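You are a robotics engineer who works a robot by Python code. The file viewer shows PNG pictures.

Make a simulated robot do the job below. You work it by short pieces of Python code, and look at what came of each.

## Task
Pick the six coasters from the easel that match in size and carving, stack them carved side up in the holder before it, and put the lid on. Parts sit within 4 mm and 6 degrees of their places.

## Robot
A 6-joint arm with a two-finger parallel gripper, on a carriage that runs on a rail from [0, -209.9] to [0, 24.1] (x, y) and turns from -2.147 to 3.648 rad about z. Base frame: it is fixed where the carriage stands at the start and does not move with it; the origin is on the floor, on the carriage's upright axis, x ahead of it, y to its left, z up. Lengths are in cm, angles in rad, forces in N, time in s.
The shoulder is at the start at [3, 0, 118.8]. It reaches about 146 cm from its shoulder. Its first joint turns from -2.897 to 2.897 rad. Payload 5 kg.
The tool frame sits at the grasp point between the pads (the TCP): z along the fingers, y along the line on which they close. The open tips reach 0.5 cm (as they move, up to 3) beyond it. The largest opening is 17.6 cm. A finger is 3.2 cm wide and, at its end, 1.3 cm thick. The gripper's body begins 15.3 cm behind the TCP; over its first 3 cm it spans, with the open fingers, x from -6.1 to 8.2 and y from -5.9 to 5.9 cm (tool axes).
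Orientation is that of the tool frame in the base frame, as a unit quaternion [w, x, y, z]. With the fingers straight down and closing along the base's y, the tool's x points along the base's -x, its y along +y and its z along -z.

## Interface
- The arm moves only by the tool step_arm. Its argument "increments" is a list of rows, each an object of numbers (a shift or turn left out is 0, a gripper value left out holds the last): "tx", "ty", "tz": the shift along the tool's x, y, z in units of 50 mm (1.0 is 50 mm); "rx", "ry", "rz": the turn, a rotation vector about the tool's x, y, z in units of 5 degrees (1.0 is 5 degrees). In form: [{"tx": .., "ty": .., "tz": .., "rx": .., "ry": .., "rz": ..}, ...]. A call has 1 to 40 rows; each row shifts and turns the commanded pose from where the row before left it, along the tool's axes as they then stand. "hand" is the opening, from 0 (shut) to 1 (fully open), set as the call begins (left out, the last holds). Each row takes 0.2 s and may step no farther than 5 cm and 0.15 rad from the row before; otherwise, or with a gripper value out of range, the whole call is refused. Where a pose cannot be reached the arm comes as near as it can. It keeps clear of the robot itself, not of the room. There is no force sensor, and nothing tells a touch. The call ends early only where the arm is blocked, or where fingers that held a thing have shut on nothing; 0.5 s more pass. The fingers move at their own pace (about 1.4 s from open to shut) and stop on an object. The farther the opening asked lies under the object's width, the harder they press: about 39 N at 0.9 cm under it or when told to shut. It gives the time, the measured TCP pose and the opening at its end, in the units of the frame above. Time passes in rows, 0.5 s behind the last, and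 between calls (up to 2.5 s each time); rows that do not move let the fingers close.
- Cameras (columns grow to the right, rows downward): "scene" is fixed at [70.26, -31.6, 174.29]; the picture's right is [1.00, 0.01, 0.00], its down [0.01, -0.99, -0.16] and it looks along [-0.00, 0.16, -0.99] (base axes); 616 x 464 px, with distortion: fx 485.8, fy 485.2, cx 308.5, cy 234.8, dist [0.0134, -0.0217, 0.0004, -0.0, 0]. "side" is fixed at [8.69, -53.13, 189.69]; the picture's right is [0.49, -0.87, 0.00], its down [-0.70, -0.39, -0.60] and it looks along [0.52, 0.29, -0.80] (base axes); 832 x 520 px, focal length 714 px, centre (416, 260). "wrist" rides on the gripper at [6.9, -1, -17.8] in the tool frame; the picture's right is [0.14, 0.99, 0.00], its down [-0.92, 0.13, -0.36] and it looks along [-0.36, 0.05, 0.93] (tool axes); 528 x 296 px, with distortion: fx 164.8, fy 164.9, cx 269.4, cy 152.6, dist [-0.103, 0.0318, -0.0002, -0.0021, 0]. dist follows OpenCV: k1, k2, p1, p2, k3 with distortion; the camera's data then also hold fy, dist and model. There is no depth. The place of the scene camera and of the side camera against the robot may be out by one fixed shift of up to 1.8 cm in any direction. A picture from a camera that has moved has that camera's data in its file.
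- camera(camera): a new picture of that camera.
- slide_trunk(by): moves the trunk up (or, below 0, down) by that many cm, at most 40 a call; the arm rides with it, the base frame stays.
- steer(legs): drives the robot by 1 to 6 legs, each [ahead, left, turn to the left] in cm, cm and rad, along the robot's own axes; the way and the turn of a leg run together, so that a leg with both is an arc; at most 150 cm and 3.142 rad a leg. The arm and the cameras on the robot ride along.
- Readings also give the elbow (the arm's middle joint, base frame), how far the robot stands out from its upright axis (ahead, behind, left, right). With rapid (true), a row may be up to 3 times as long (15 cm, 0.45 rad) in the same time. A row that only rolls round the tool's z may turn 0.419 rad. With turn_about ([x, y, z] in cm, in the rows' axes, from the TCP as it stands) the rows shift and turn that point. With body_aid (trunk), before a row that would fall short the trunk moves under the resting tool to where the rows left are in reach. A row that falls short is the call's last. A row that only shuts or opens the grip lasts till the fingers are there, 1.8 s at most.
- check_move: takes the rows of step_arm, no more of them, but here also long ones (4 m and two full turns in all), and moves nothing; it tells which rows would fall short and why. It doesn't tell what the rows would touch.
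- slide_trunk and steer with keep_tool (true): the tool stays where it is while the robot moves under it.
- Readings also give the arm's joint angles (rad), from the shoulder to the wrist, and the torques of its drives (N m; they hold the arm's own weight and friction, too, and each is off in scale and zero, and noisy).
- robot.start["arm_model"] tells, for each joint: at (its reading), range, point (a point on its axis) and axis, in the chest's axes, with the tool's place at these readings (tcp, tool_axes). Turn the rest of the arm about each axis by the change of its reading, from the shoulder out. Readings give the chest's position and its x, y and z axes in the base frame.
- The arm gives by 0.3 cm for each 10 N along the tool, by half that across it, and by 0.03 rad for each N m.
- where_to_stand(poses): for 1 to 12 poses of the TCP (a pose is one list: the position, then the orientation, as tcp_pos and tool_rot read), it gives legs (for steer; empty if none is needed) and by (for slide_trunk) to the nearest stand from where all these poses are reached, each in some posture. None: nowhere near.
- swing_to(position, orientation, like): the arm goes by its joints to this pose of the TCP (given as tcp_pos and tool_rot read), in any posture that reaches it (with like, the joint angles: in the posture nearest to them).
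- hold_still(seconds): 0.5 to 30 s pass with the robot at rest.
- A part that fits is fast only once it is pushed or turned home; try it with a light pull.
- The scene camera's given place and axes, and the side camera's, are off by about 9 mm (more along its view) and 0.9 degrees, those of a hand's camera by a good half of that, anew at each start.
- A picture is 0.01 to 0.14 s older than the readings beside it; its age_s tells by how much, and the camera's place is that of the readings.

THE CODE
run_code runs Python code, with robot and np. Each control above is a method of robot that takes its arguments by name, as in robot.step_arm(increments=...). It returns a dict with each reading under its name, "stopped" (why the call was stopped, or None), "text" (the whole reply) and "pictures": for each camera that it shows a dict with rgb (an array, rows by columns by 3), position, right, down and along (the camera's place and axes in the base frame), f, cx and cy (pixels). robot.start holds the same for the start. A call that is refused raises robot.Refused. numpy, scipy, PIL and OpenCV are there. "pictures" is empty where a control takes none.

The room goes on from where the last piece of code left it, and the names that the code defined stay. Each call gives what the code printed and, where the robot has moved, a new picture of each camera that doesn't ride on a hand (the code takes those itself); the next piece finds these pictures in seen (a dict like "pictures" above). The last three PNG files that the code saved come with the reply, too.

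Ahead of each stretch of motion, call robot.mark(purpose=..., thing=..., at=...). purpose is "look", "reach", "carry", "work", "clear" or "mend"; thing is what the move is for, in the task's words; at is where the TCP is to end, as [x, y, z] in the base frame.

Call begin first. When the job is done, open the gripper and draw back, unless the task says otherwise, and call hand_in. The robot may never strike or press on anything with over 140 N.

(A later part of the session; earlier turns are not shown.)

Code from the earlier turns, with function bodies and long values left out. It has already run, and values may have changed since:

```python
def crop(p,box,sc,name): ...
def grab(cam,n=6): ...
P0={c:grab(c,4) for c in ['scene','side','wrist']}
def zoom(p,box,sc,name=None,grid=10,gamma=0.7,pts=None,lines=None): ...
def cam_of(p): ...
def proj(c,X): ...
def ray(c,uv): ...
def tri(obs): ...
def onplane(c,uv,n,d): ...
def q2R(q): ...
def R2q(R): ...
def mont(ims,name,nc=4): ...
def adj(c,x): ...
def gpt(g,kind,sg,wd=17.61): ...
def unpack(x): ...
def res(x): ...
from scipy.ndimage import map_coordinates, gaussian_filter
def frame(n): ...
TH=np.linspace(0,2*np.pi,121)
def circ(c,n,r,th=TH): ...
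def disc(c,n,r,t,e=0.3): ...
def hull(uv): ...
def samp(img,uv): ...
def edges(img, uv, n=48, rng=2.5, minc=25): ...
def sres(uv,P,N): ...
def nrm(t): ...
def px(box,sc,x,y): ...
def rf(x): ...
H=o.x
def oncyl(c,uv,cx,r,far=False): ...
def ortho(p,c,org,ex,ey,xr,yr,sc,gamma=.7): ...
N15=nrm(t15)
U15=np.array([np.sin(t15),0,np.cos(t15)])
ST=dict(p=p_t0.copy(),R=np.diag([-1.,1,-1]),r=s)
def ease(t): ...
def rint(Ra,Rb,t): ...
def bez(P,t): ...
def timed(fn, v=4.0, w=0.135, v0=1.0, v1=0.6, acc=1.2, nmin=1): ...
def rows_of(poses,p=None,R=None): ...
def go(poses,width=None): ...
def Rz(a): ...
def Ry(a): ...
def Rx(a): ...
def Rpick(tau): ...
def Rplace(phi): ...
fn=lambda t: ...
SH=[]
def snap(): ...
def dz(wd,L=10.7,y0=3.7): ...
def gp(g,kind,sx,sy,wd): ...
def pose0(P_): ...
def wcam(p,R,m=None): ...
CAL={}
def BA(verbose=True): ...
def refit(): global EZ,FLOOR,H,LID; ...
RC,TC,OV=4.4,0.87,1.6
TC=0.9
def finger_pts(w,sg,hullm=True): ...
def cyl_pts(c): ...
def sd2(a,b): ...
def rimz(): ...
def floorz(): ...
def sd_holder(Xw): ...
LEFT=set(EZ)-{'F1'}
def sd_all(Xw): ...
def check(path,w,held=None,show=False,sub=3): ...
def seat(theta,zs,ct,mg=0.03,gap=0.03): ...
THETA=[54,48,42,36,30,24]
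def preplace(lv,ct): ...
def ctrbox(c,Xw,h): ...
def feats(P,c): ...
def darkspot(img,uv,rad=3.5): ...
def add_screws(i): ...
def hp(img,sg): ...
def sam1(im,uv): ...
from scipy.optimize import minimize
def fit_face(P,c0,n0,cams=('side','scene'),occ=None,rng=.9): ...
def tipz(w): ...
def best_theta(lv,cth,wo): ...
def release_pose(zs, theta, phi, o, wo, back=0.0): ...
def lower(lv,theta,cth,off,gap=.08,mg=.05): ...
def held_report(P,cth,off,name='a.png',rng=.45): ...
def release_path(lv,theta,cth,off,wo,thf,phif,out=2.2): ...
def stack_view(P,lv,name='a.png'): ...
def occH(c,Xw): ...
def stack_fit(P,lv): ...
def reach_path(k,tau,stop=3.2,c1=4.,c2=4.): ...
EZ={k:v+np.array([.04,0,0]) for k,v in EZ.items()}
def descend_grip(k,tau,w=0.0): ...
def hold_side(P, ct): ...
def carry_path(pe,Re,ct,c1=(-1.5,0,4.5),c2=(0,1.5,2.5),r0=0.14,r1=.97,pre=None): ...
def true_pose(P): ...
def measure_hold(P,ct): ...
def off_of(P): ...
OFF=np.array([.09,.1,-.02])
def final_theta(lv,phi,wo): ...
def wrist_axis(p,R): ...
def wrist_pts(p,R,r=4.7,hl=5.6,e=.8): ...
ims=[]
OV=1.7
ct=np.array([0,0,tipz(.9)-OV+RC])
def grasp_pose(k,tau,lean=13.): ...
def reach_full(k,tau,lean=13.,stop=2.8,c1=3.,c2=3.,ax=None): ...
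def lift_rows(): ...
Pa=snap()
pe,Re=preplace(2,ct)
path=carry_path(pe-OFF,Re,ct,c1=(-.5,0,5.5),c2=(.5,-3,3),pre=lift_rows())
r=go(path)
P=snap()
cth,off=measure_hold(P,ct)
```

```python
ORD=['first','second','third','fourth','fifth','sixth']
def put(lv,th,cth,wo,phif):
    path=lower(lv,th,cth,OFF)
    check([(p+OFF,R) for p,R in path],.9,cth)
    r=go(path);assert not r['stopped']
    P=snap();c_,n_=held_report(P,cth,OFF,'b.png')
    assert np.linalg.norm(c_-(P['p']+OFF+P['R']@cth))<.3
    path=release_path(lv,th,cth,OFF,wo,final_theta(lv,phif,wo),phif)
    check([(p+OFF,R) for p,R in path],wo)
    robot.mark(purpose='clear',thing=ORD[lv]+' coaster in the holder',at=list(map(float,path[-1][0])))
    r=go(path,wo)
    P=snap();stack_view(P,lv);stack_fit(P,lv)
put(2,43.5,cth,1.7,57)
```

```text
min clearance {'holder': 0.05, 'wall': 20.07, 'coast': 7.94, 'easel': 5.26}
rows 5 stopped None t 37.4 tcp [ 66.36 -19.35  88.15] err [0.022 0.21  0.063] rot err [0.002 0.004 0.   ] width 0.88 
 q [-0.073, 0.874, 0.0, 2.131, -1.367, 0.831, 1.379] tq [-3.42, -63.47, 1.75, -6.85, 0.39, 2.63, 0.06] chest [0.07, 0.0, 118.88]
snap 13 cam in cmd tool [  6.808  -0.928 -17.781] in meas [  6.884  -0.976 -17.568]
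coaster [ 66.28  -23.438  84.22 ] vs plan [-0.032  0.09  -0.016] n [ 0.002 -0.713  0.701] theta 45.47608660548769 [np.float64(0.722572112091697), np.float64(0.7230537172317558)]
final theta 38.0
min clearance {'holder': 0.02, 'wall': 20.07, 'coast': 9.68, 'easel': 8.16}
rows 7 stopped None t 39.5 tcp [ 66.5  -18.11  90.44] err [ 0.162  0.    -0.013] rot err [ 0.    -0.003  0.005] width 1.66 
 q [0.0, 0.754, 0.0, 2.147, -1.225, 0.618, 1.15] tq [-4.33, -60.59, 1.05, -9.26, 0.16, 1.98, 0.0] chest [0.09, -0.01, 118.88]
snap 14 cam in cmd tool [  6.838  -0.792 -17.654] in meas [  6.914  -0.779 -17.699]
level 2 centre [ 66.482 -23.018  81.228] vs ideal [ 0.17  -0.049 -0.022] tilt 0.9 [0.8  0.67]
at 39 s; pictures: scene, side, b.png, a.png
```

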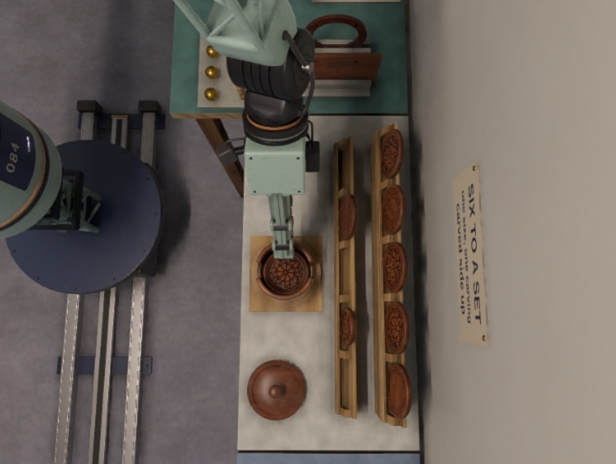

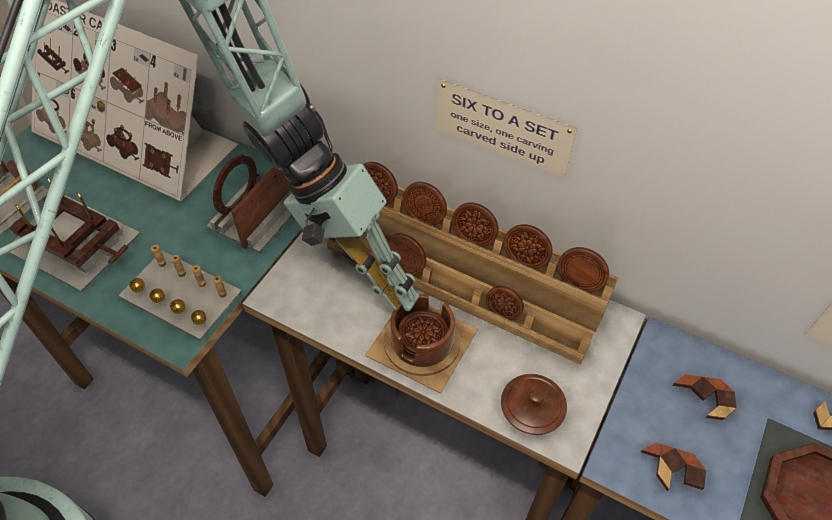

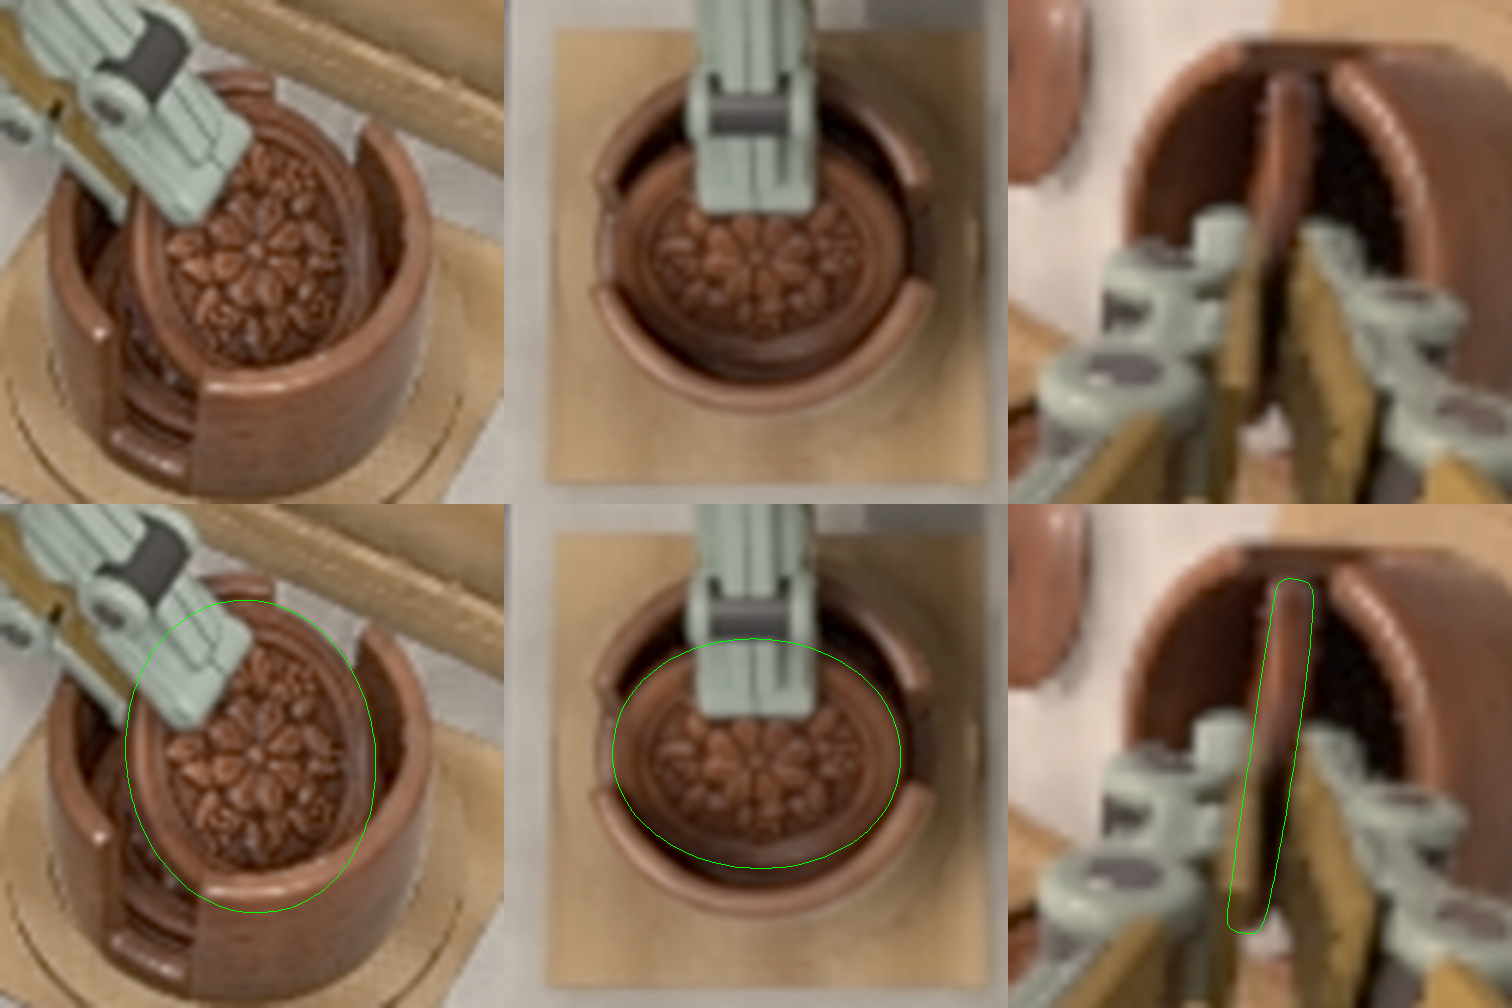

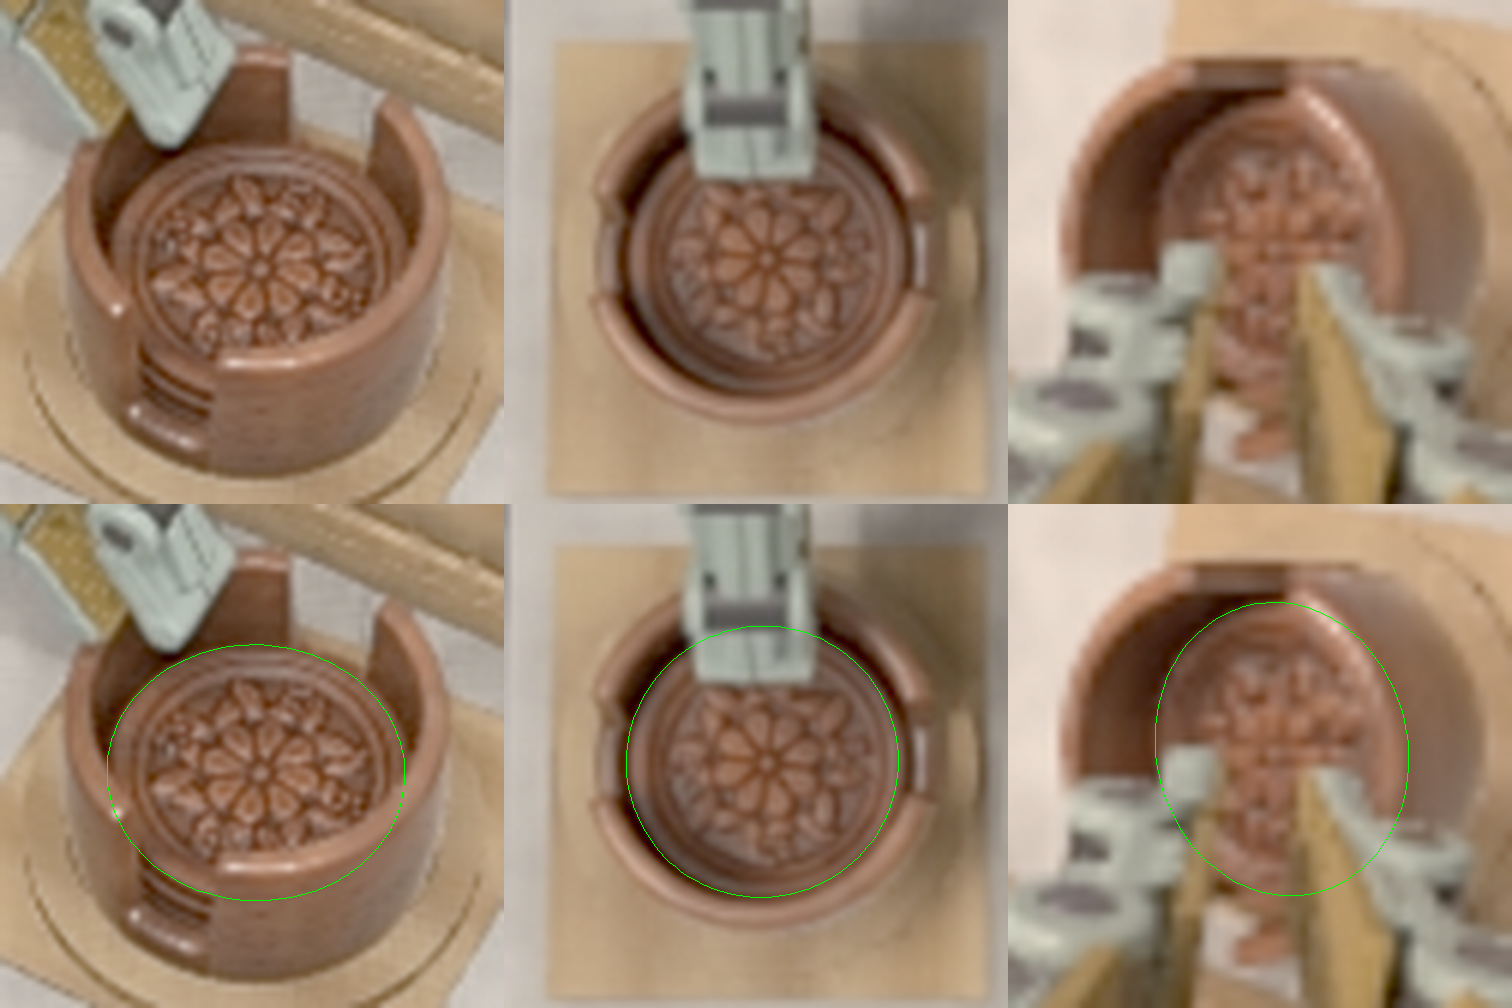

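```python
def reach_back(k,tau=-1.5,lean=13.):
    pg,Rg=grasp_pose(k,tau,lean);pa,Ra=ST['p'].copy(),ST['R'].copy();tp=np.array([0,0,2.85]);a=pa+Ra@tp;stop=2.6;up=np.array([0,0,1.]);e=pg+Rg@tp+up*stop
    def fn(t):
        if t>.85: return pg+up*stop*(1-t)/.15,Rg
        t/=.85;R=rint(Ra,Rg,np.clip(t/.8,0,1));return bez([a,a-Ra[:,2]*6,e+up*4+[-2.5,0,0],e],t)-R@tp,R
    return timed(fn,v1=.4,acc=1.0)
path=reach_back('B1')
check(path,3.2,None,True);print(max(wrist_pts(p,R,4.2,4.3)[:,0].max() for p,R in path))
```

```text
[ 66.4   -17.9    90.826] {'holder': 1.49, 'wall': 19.76, 'coast': 9.94, 'easel': 9.26}
[ 66.614 -17.489  91.447] {'holder': 2.04, 'wall': 19.05, 'coast': 9.77, 'easel': 9.4}
[ 67.125 -16.793  92.322] {'holder': 2.96, 'wall': 17.96, 'coast': 9.33, 'easel': 9.54}
[ 68.005 -15.82   93.348] {'holder': 4.28, 'wall': 16.6, 'coast': 8.56, 'easel': 9.45}
[ 69.144 -14.707  94.359] {'holder': 5.82, 'wall': 14.97, 'coast': 7.61, 'easel': 9.47}
[ 70.492 -13.49   95.332] {'holder': 7.51, 'wall': 13.12, 'coast': 6.71, 'easel': 9.33}
[ 72.002 -12.202  96.251] {'holder': 8.84, 'wall': 11.23, 'coast': 6.16, 'easel': 9.3}
[ 73.626 -10.877  97.097] {'holder': 10.21, 'wall': 9.48, 'coast': 6.08, 'easel': 8.91}
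[75.318 -9.548 97.852] {'holder': 11.65, 'wall': 7.9, 'coast': 6.35, 'easel': 8.03}
[77.029 -8.249 98.498] {'holder': 13.2, 'wall': 6.56, 'coast': 6.18, 'easel': 7.05}
[78.715 -7.013 99.017] {'holder': 14.82, 'wall': 5.48, 'coast': 5.15, 'easel': 6.56}
[80.304 -5.89  99.387] {'holder': 16.46, 'wall': 4.72, 'coast': 3.85, 'easel': 6.23}
[81.628 -4.992 99.585] {'holder': 17.98, 'wall': 4.31, 'coast': 2.75, 'easel': 6.02}
[82.674 -4.315 99.646] {'holder': 19.23, 'wall': 4.07, 'coast': 2.17, 'easel': 5.94}
[84.071 -3.457 99.541] {'holder': 20.36, 'wall': 3.03, 'coast': 1.99, 'easel': 5.84}
[85.737 -2.653 98.861] {'holder': 21.58, 'wall': 1.37, 'coast': 1.55, 'easel': 5.3}
[86.144 -2.576 97.487] {'holder': 22.0, 'wall': 0.96, 'coast': 0.72, 'easel': 3.99}
[86.144 -2.576 96.412] {'holder': 21.56, 'wall': 0.96, 'coast': 0.68, 'easel': 3.03}
[86.144 -2.576 95.798] {'holder': 21.33, 'wall': 0.96, 'coast': 0.66, 'easel': 2.48}
min clearance {'holder': 1.49, 'wall': 0.96, 'coast': 0.66, 'easel': 2.48}
89.58204944554257
at 39 s; pictures: none, as the robot has not moved
```

```python
def reach_back(k,tau=-2,lean=13.):
    pg,Rg=grasp_pose(k,tau,lean);pa,Ra=ST['p'].copy(),ST['R'].copy();tp=np.array([0,0,2.85]);a=pa+Ra@tp;stop=2.6;up=np.array([0,0,1.]);e=pg+Rg@tp+up*stop
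    def fn(t):
        if t>.85: return pg+up*stop*(1-t)/.15,Rg
        t/=.85;R=rint(Ra,Rg,np.clip(t/.85,0,1));return bez([a,a-Ra[:,2]*6,e+up*4+[-2.,0,0],e],t)-R@tp,R
    return timed(fn,v1=.35,acc=.8)
path=reach_back('B1');check(path,3.2)
robot.mark(purpose='reach',thing='fourth matching coaster (back row, left)',at=list(map(float,path[-1][0])))
r=go(path,3.2);assert not r['stopped']
Pz=snap()
r=go([path[-1]],0.0);LEFT.discard('B1')
Pa=snap();c_,n_,q_=fit_face(Pa,EZ['B1'],N15,cams=('side',),rng=.3);print(c_-EZ['B1'],np.degrees(np.arcsin(n_[2])),q_)
mont([zoom(Q['wrist'],(240,100,310,180),7,gamma=.5) for Q in(Pz,Pa)]+[zoom(Q['side'],(340,135,410,215),7) for Q in(Pz,Pa)],'a.png',2)
```

```text
min clearance {'holder': 1.48, 'wall': 1.11, 'coast': 0.65, 'easel': 2.5}
rows 20 stopped None t 43.9 tcp [86.13 -2.57 95.78] err [ 0.003  0.006 -0.017] rot err [-0.003 -0.002 -0.   ] width 3.16 
 q [0.031, 0.768, 0.0, 1.679, -0.002, 0.658, 1.545] tq [-2.71, -70.03, 0.62, -17.92, 0.83, 0.04, 0.15] chest [0.09, -0.01, 118.88]
snap 15 cam in cmd tool [  6.946  -0.932 -17.626] in meas [  6.89   -0.902 -17.665]
rows 1 stopped None t 44.6 tcp [85.93 -2.55 95.81] err [-0.197  0.026  0.013] rot err [-0.003  0.007 -0.001] width 1.18 
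 q [0.031, 0.77, 0.0, 1.676, -0.002, 0.67, 1.545] tq [-4.83, -69.07, 0.85, -20.18, 0.71, -1.73, 0.23] chest [0.06, 0.0, 118.88]
snap 16 cam in cmd tool [  6.866  -0.968 -17.748] in meas [  6.788  -0.899 -17.742]
[ 0.065  0.251 -0.319] 10.359533058997071 [np.float64(0.7176820729441512)]
at 45 s; pictures: scene, side, a.png
```

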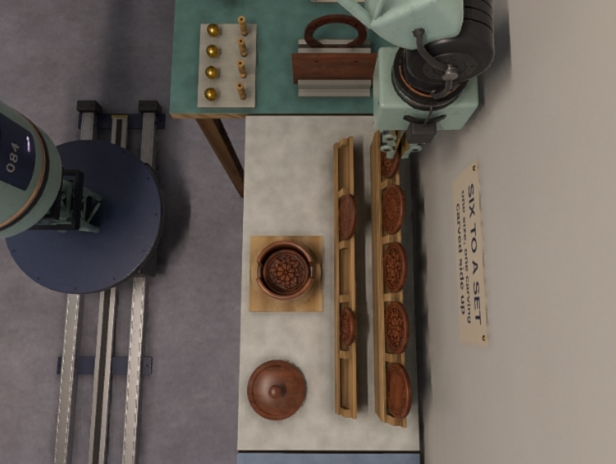

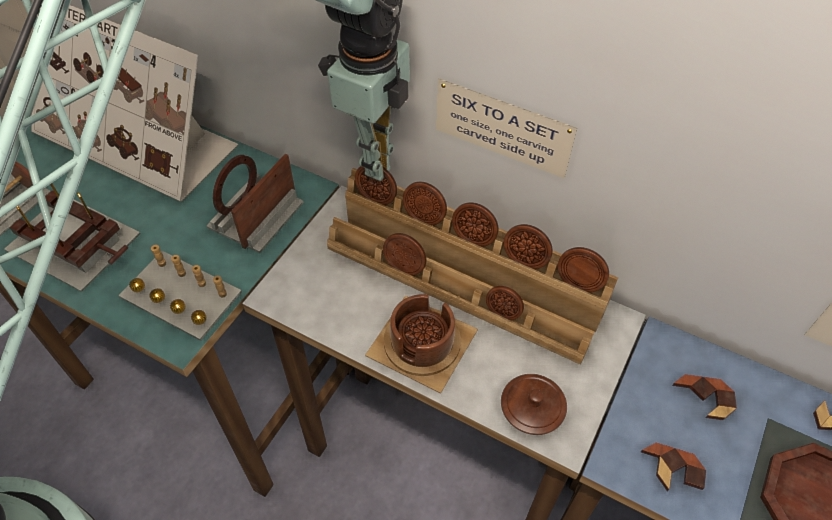

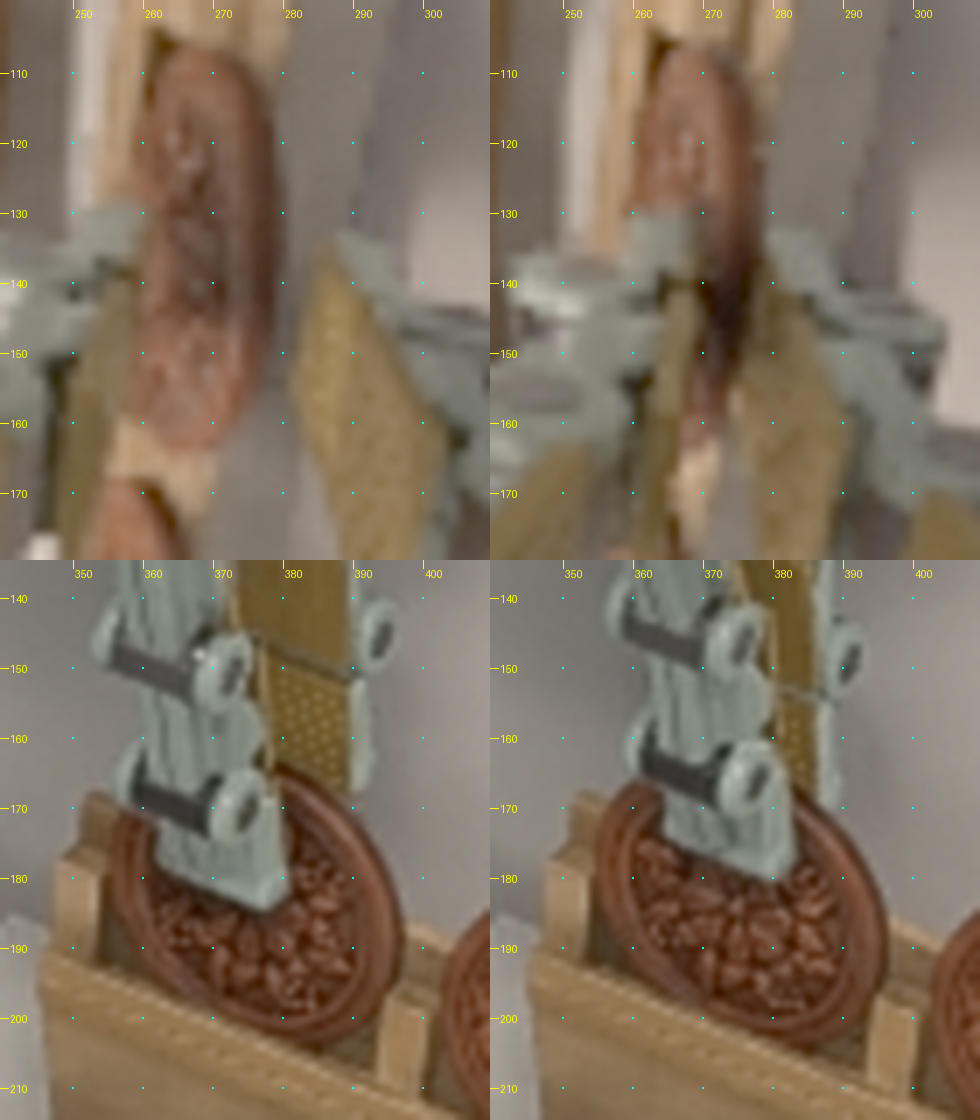

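```python
THETA[3:]=[37.5,31.5,25.5]
def lift_back():
    pa,Ra=ST['p'].copy(),ST['R'].copy();gt=np.array([0,0,2.]);g_=pa+Ra@gt;out=[]
    for d,dx in((.15,.14),(.45,.2),(.85,.2),(1.35,.1)):
        R=Ry(-1.0*d/1.35)@Ra;out.append((g_+U15*d+[dx,0,0]-R@gt,R))
    return out
robot.mark(purpose='carry',thing='fourth coaster, into the holder',at=list(map(float,seat(THETA[3],floorz()+3*TC,ct)[0])))
path=lift_back();check(path,1.2)
r=go(path)
Pb=snap();c_,n_,q_=fit_face(Pb,EZ['B1']+U15*1.2,N15,cams=('side',),rng=.9);C=CAL['cs']['side'];print(onplane(C,proj(C,c_),[0,1,0],EZ['B1'][1])-EZ['B1'],np.degrees(np.arcsin(n_[2])),q_)
mont([zoom(Q['wrist'],(240,100,310,180),7,gamma=.5) for Q in(Pa,Pb)]+[zoom(Q['side'],(340,135,410,215),7) for Q in(Pa,Pb)],'a.png',2)
```

```text
min clearance {'holder': 22.06, 'wall': 0.88, 'coast': 4.58, 'easel': 2.19}
rows 4 stopped None t 45.8 tcp [86.31 -2.61 97.08] err [-0.232 -0.034 -0.019] rot err [-0.003  0.027 -0.003] width 1.11 
 q [0.031, 0.763, 0.0, 1.66, -0.002, 0.695, 1.541] tq [-4.34, -71.63, 1.54, -23.57, 0.79, -3.35, -0.12] chest [0.07, -0.01, 118.88]
snap 17 cam in cmd tool [  6.856  -0.912 -17.592] in meas [  6.836  -1.172 -17.595]
[-0.047  0.     1.276] 10.599085729359738 [np.float64(0.7485984629574757)]
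at 46 s; pictures: scene, side, a.png
```

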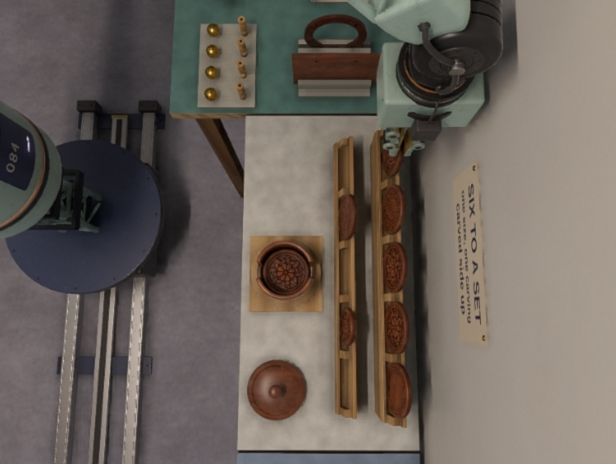

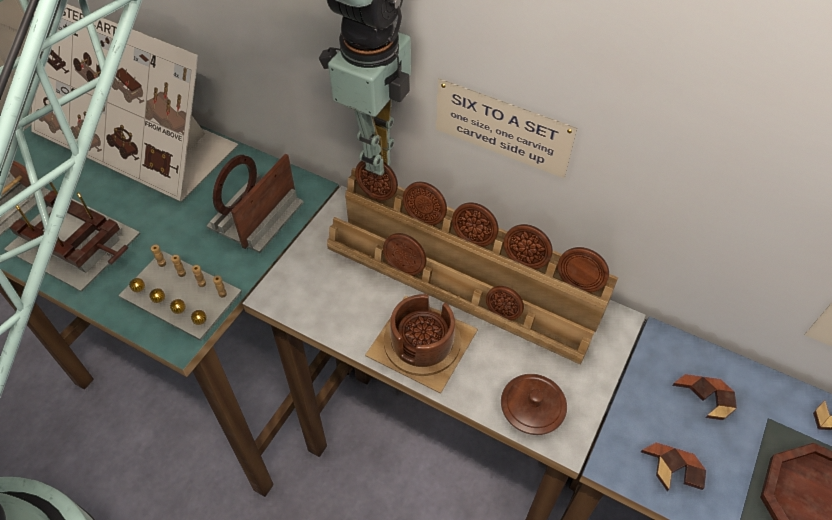

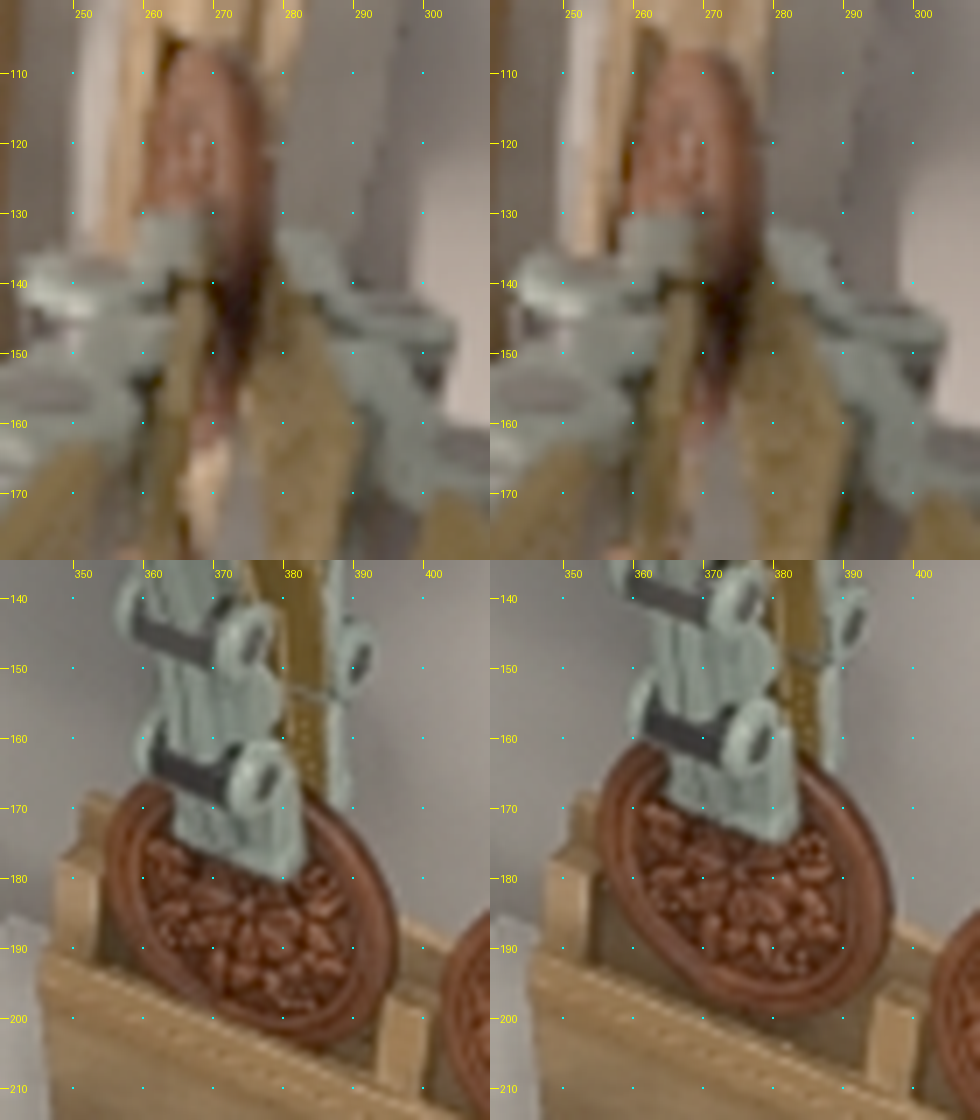

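```python
def carry_back(lv,pre=None,c2=(0,0,3)):
    pa,Ra=(ST['p'].copy(),ST['R'].copy()) if pre is None else pre[-1]
    pre=(pre or [])+[(pa+d,Ra) for d in np.array([(-.5,0,.3),(-1.5,0,.85),(-3,0,1.5)])]
    pe,Re=preplace(lv,ct);pe=pe-OFF;pa=pre[-1][0];ca=pa+Ra@ct;ce=pe+Re@ct
    def fn(t):
        a=np.clip(t/.97,0,1);R=rint(Ra,Re,.5*a+.5*ease(a));return bez([ca,ca+[-6,0,2.6],ce+c2,ce],t)-R@ct,R
    return pre+timed(fn,v0=1.8)
path=carry_back(3,c2=(1,1.5,3.5));check(path,.9,ct,True)
```

```text
[86.042 -2.576 97.399] {'holder': 20.73, 'wall': 1.13, 'coast': 1.51, 'easel': -0.32}
[85.042 -2.576 97.949] {'holder': 20.14, 'wall': 1.8, 'coast': 1.54, 'easel': -0.33}
[83.542 -2.576 98.599] {'holder': 19.28, 'wall': 2.97, 'coast': 1.65, 'easel': -0.05}
[82.411 -2.672 99.061] {'holder': 18.5, 'wall': 4.1, 'coast': 2.19, 'easel': 1.26}
[81.063 -3.262 99.376] {'holder': 17.15, 'wall': 4.49, 'coast': 2.9, 'easel': 1.78}
[79.722 -4.199 99.477] {'holder': 15.47, 'wall': 4.56, 'coast': 3.91, 'easel': 2.94}
[78.474 -5.28  99.407] {'holder': 13.67, 'wall': 4.66, 'coast': 3.33, 'easel': 4.29}
[77.273 -6.446 99.212] {'holder': 11.78, 'wall': 4.94, 'coast': 2.95, 'easel': 5.47}
[76.094 -7.67  98.913] {'holder': 9.84, 'wall': 5.44, 'coast': 3.03, 'easel': 5.96}
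[74.922 -8.939 98.524] {'holder': 7.91, 'wall': 6.19, 'coast': 3.65, 'easel': 6.53}
[ 73.748 -10.242  98.052] {'holder': 6.1, 'wall': 7.13, 'coast': 4.49, 'easel': 7.08}
[ 72.568 -11.574  97.502] {'holder': 4.63, 'wall': 8.19, 'coast': 5.41, 'easel': 7.43}
[ 71.381 -12.928  96.873] {'holder': 3.54, 'wall': 9.57, 'coast': 6.35, 'easel': 7.68}
[ 70.19  -14.298  96.161] {'holder': 3.32, 'wall': 11.33, 'coast': 7.25, 'easel': 8.03}
[ 69.073 -15.585  95.406] {'holder': 3.43, 'wall': 13.4, 'coast': 8.03, 'easel': 8.52}
[ 68.137 -16.662  94.68 ] {'holder': 3.28, 'wall': 15.5, 'coast': 8.66, 'easel': 8.75}
[ 67.389 -17.514  94.002] {'holder': 2.91, 'wall': 17.05, 'coast': 9.15, 'easel': 8.88}
[ 66.829 -18.134  93.389] {'holder': 2.44, 'wall': 18.34, 'coast': 9.44, 'easel': 8.73}
[ 66.454 -18.527  92.87 ] {'holder': 1.97, 'wall': 19.36, 'coast': 9.31, 'easel': 8.52}
[ 66.222 -18.822  92.357] {'holder': 1.43, 'wall': 20.02, 'coast': 9.19, 'easel': 8.27}
min clearance {'holder': 1.43, 'wall': 1.13, 'coast': 1.51, 'easel': -0.33}
at 46 s; pictures: none, as the robot has not moved
```

```python
r=go(path)
P=snap();cth,off=measure_hold(P,ct);th=best_theta(3,cth,1.7)
```

```text
rows 20 stopped None t 50.2 tcp [ 66.2  -18.76  92.3 ] err [-0.022  0.062 -0.057] rot err [ 0.003 -0.003 -0.001] width 0.89 
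 q [-0.119, 0.848, 0.0, 2.131, -1.332, 0.941, 1.374] tq [-4.27, -62.89, 1.49, -6.5, 0.23, 2.94, 0.29] chest [0.08, 0.01, 118.88]
snap 18 cam in cmd tool [  6.832  -0.905 -17.764] in meas [  6.791  -0.948 -17.759]
screws 8 corr [ 0.01   0.074 -0.044 -0.001 -0.    -0.   ] rms 0.65
coaster [ 66.143 -23.145  88.799] vs plan [-0.17   0.122 -0.051] n [-0.012 -0.62   0.785] theta 38.31750410748427 [np.float64(0.7706866964429099), np.float64(0.7062855260506499)]
hold [0.1   0.045 5.662] plan [0.    0.    5.528] n in tool [ 0.01  -1.     0.013]
off [ 0.019  0.141 -0.075]
theta 37.5 u0 3.756812054227511
at 50 s; pictures: scene, side, a.png
```

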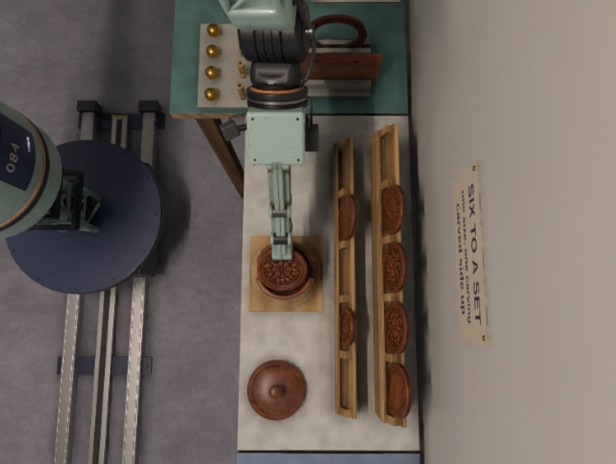

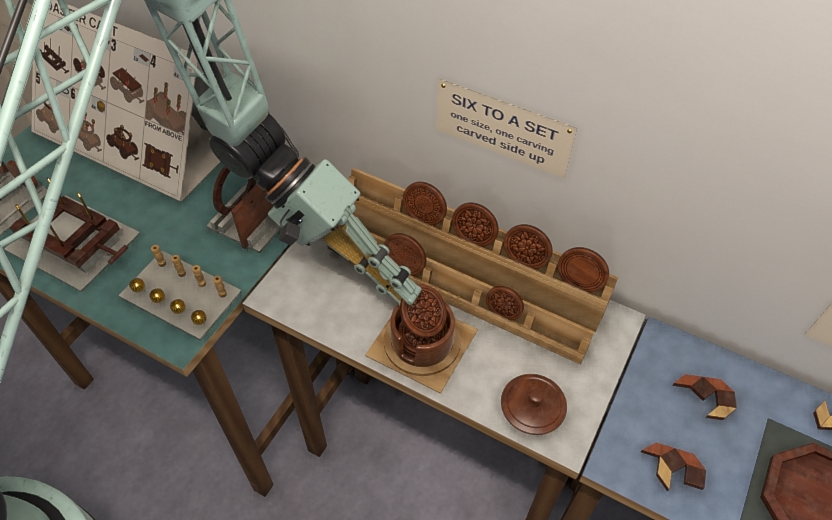

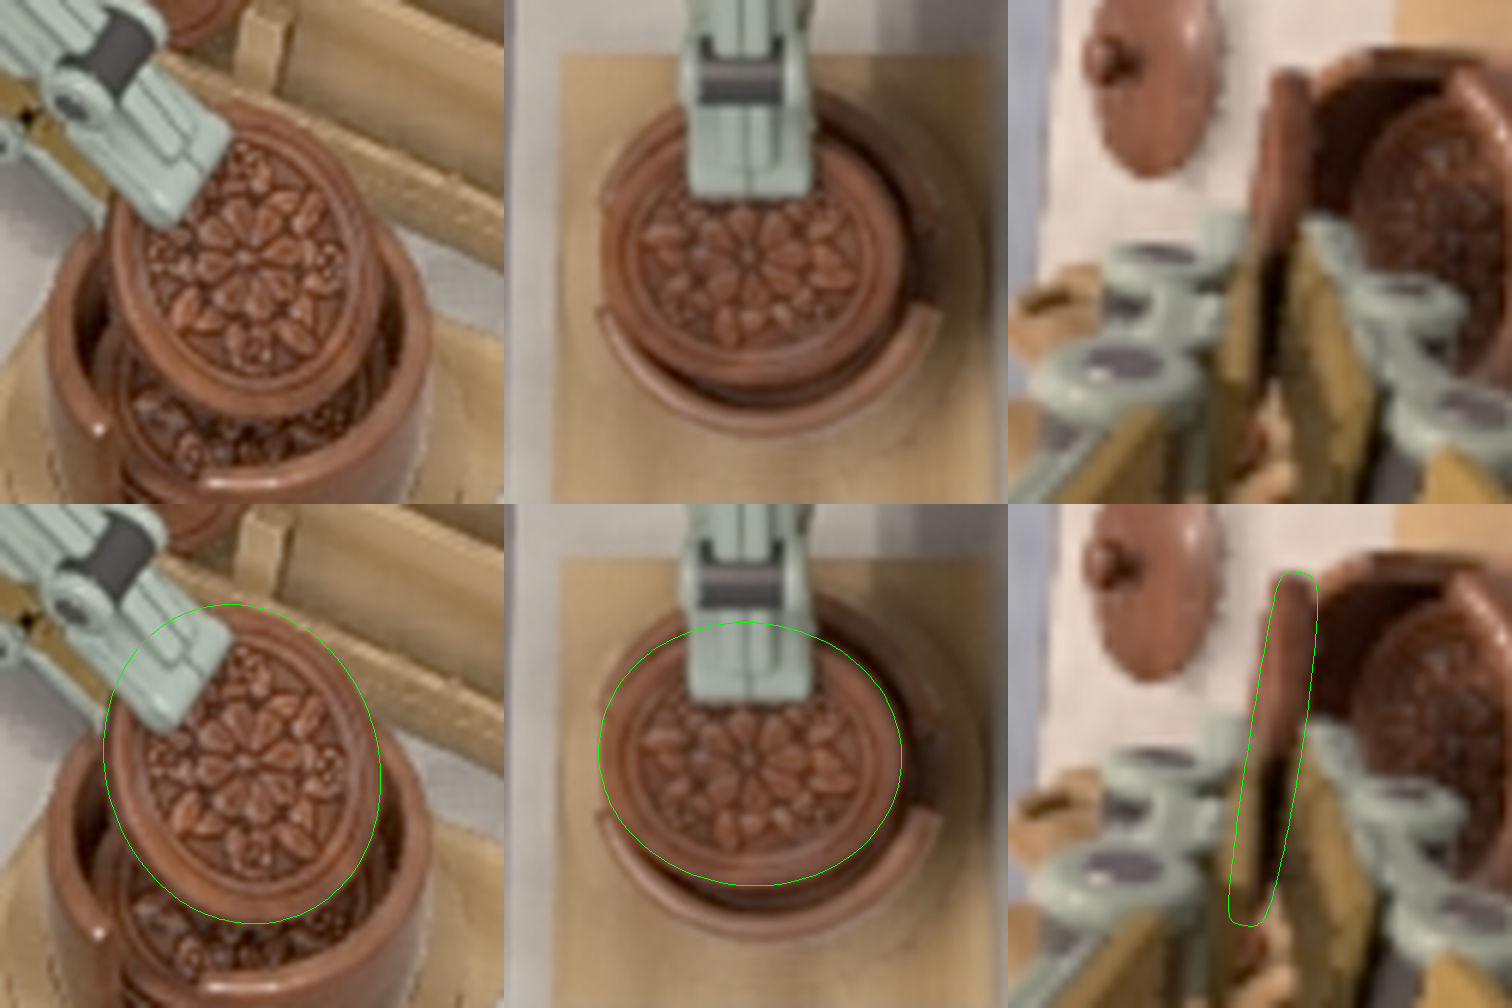

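```python
print('plate top',tri([(CAL['cs']['side'],(286,154)),(CAL['cs']['scene'],(381,54))]))
OFF=np.array([.07,.13,-.03])
put(3,37,cth,1.7,55)
```

```text
plate top (array([84.399, 17.16 , 89.396]), [array([-0.3, -0.2]), array([0. , 0.4])])
min clearance {'holder': 0.05, 'wall': 20.09, 'coast': 8.01, 'easel': 5.54}
rows 4 stopped None t 51.3 tcp [ 66.6  -19.13  88.19] err [ 0.258 -0.05  -0.053] rot err [0.003 0.004 0.   ] width 0.89 
 q [-0.117, 0.92, 0.0, 2.11, -1.37, 0.941, 1.431] tq [-4.54, -65.44, 1.12, -6.71, -0.03, 3.05, 0.09] chest [0.08, 0.0, 118.88]
snap 19 cam in cmd tool [  6.522  -0.942 -17.739] in meas [  6.831  -0.874 -17.795]
coaster [ 66.49  -23.518  84.702] vs plan [ 0.177 -0.06  -0.086] n [-0.001 -0.617  0.787] theta 38.09602415791377 [np.float64(0.7436838153177696), np.float64(0.6974490697385842)]
final theta 32.5
min clearance {'holder': 0.05, 'wall': 20.09, 'coast': 9.67, 'easel': 8.27}
rows 7 stopped None t 53.4 tcp [ 66.41 -17.86  90.54] err [ 0.068 -0.144 -0.071] rot err [-0.    -0.002  0.001] width 1.68 
 q [-0.021, 0.763, 0.0, 2.145, -1.232, 0.653, 1.18] tq [-5.12, -62.3, 1.66, -8.45, 0.15, 2.0, 0.18] chest [0.11, 0.0, 118.88]
snap 20 cam in cmd tool [  6.612  -0.997 -17.491] in meas [  6.646  -0.93  -17.644]
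level 3 centre [ 66.432 -22.953  82.128] vs ideal [ 0.12   0.016 -0.022] tilt 0.2 [0.75 0.66]
at 53 s; pictures: scene, side, b.png, a.png
```

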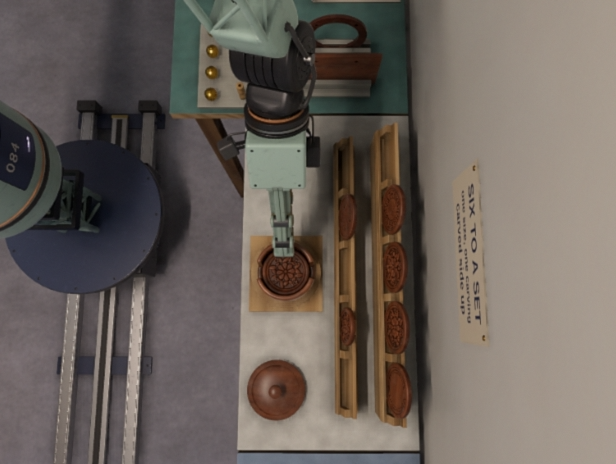

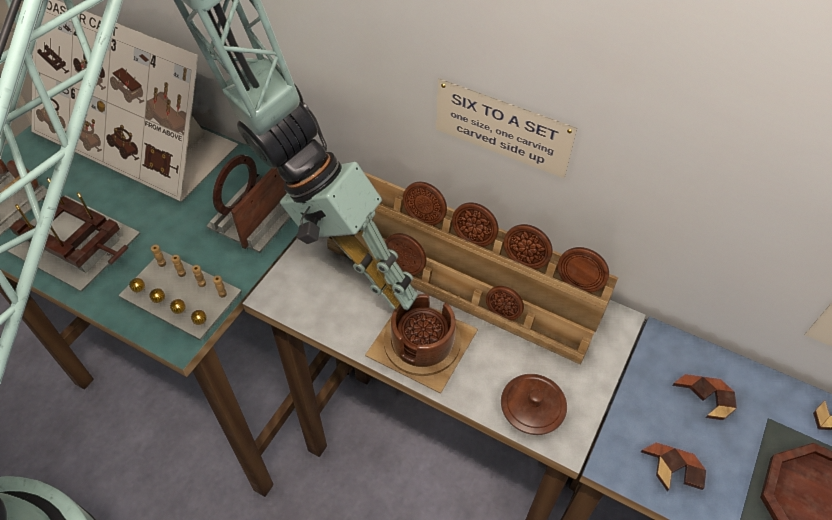

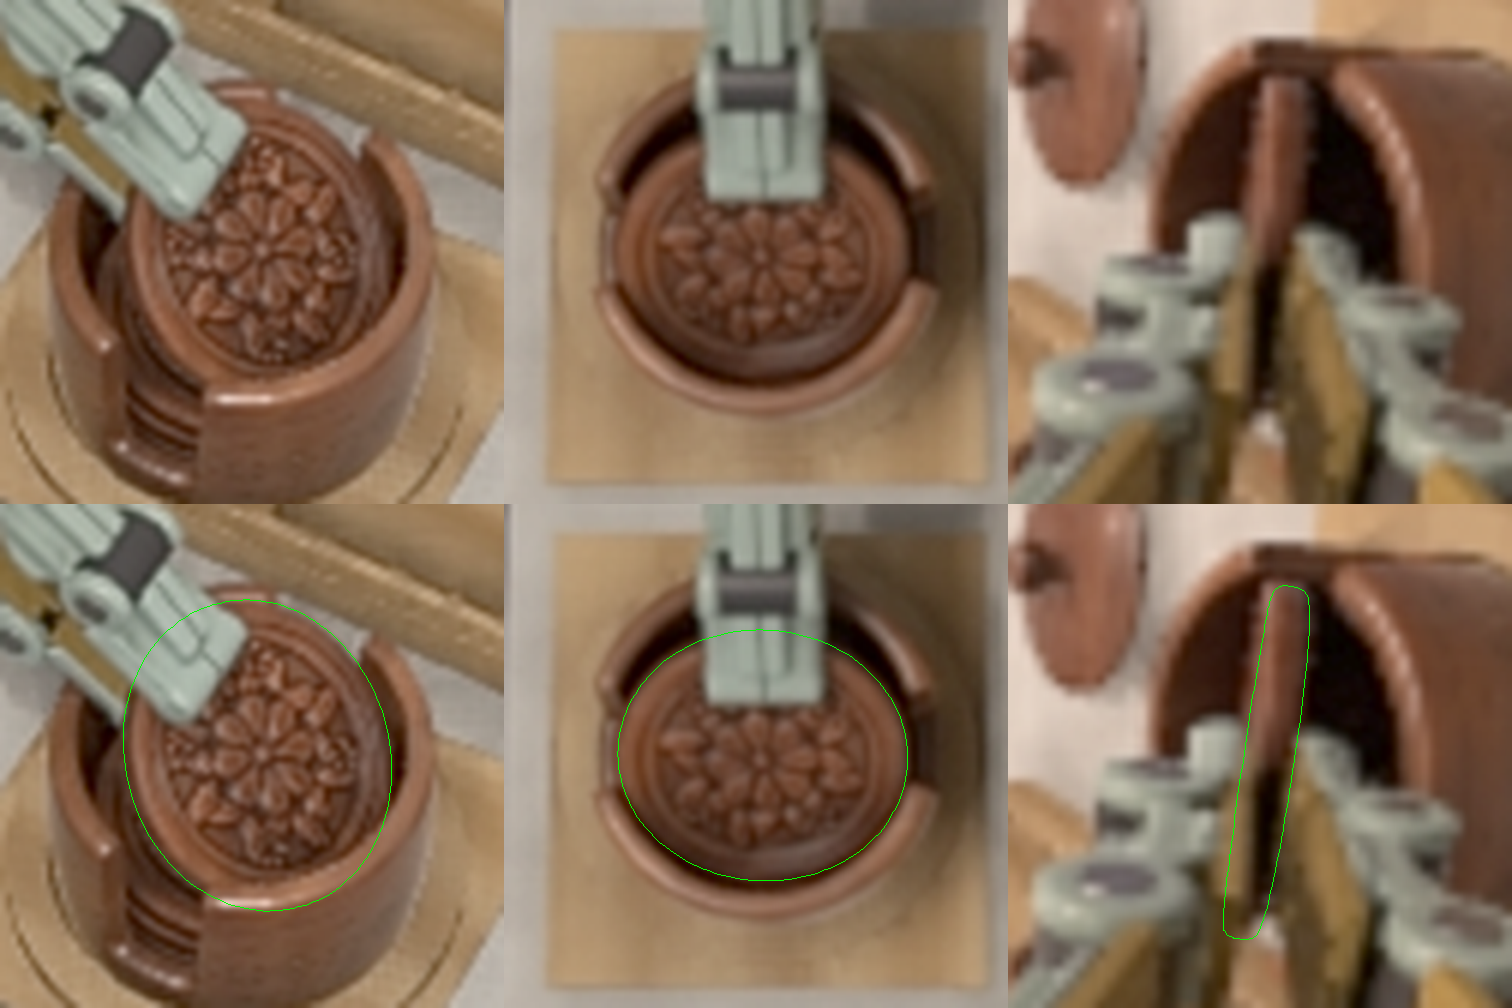

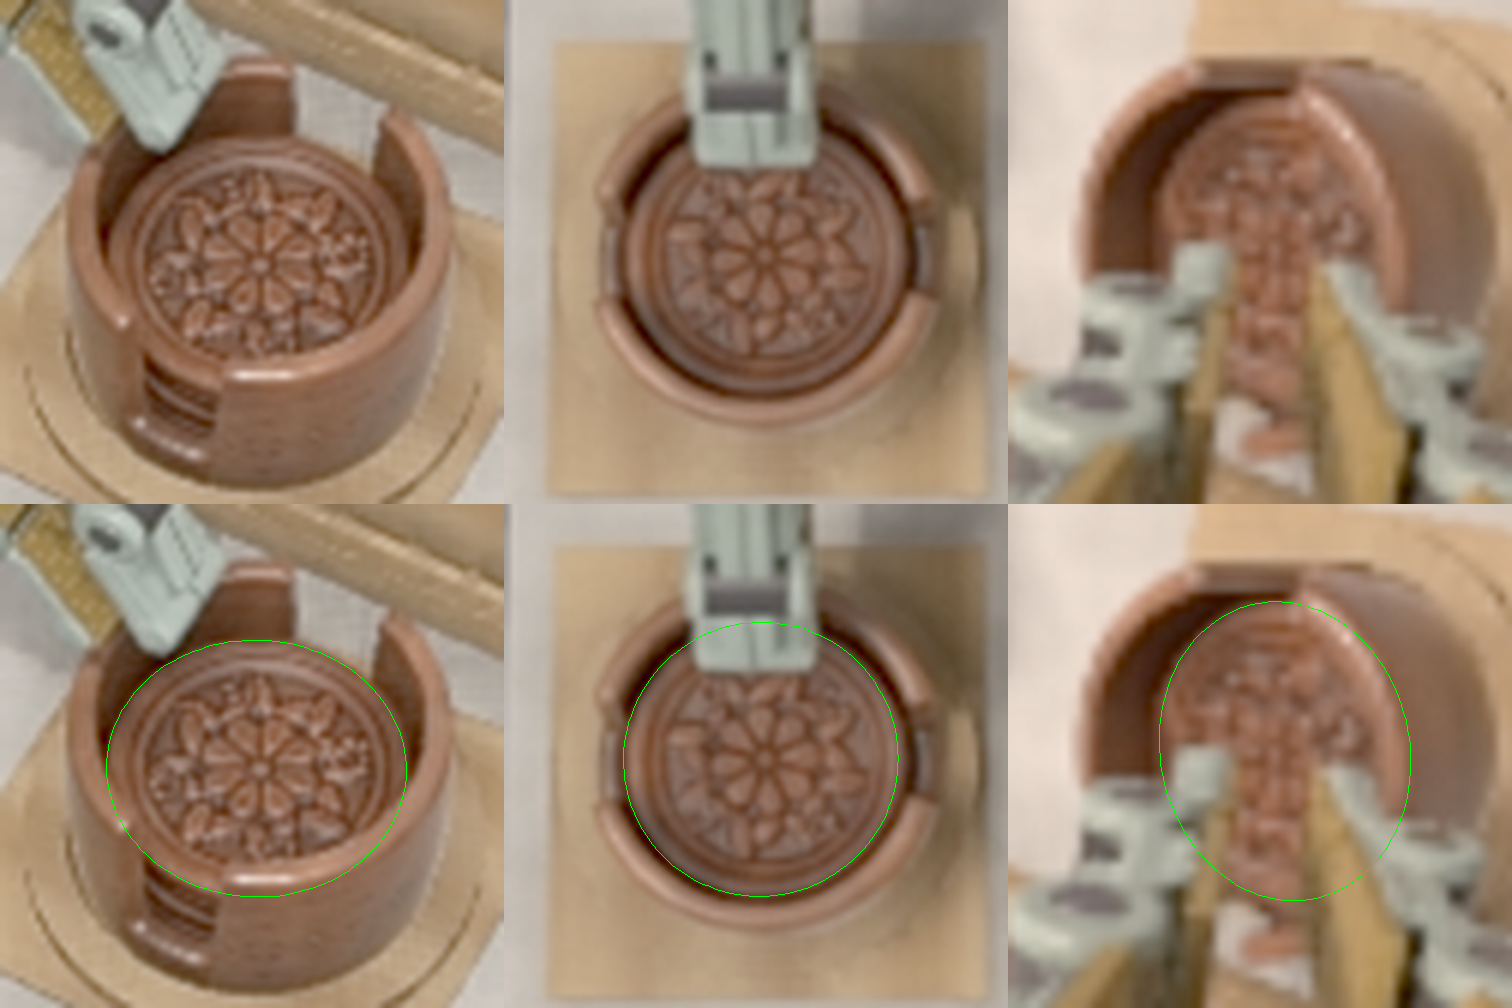

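```python
H0=H.copy()
def holder_shift(P):
    ang=np.radians(np.r_[np.arange(-215,36,2)]);rad=np.arange(4.75,5.6,.08)
    Q=np.array([[r_*np.cos(a),r_*np.sin(a),0] for a in ang for r_ in rad])
    f_=lambda im:(lambda g:gaussian_filter(g,.5)-gaussian_filter(g,2.5))(np.log(im[...,1].astype(float)+10))
    ref={c:sam1(f_(P0[c]['rgb']),proj(CAL['cs'][c],H0[:3]+Q)) for c in('scene','side')};im={c:f_(P[c]['rgb']) for c in ref}
    out=[]
    for c in ref:
        sc=lambda x:-np.corrcoef(ref[c],sam1(im[c],proj(CAL['cs'][c],H0[:3]+[x[0],x[1],0]+Q@Rz(x[2]*10).T)))[0,1]
        o=minimize(sc,np.zeros(3),method='Nelder-Mead',options=dict(initial_simplex=np.vstack([np.zeros(3),.1*np.eye(3)])));out.append(np.r_[o.x*[1,1,10],-o.fun])
    return np.array(out)
for i in(4,10,14,17,19,20): print(i,holder_shift(SH[i]).ravel())
mont([zoom(Q['side'],(380,285,465,380),7) for Q in(P0,SH[20])]+[zoom(Q['scene'],(245,230,330,315),7) for Q in(P0,SH[20])],'a.png',2)
```

```text
4 [-0.     0.021 -0.115  0.92   0.007  0.017 -0.204  0.878]
10 [ 0.027  0.001 -0.243  0.937  0.037  0.007 -0.207  0.872]
14 [ 0.036  0.023 -0.282  0.944  0.045  0.035 -0.045  0.915]
17 [ 0.037  0.022 -0.209  0.949  0.043  0.036  0.008  0.925]
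19 [ 0.125 -0.054  0.504  0.628  0.126 -0.046 -0.071  0.8  ]
20 [ 0.142 -0.061  0.232  0.847  0.121 -0.029  0.249  0.831]
at 53 s; pictures: a.png
```

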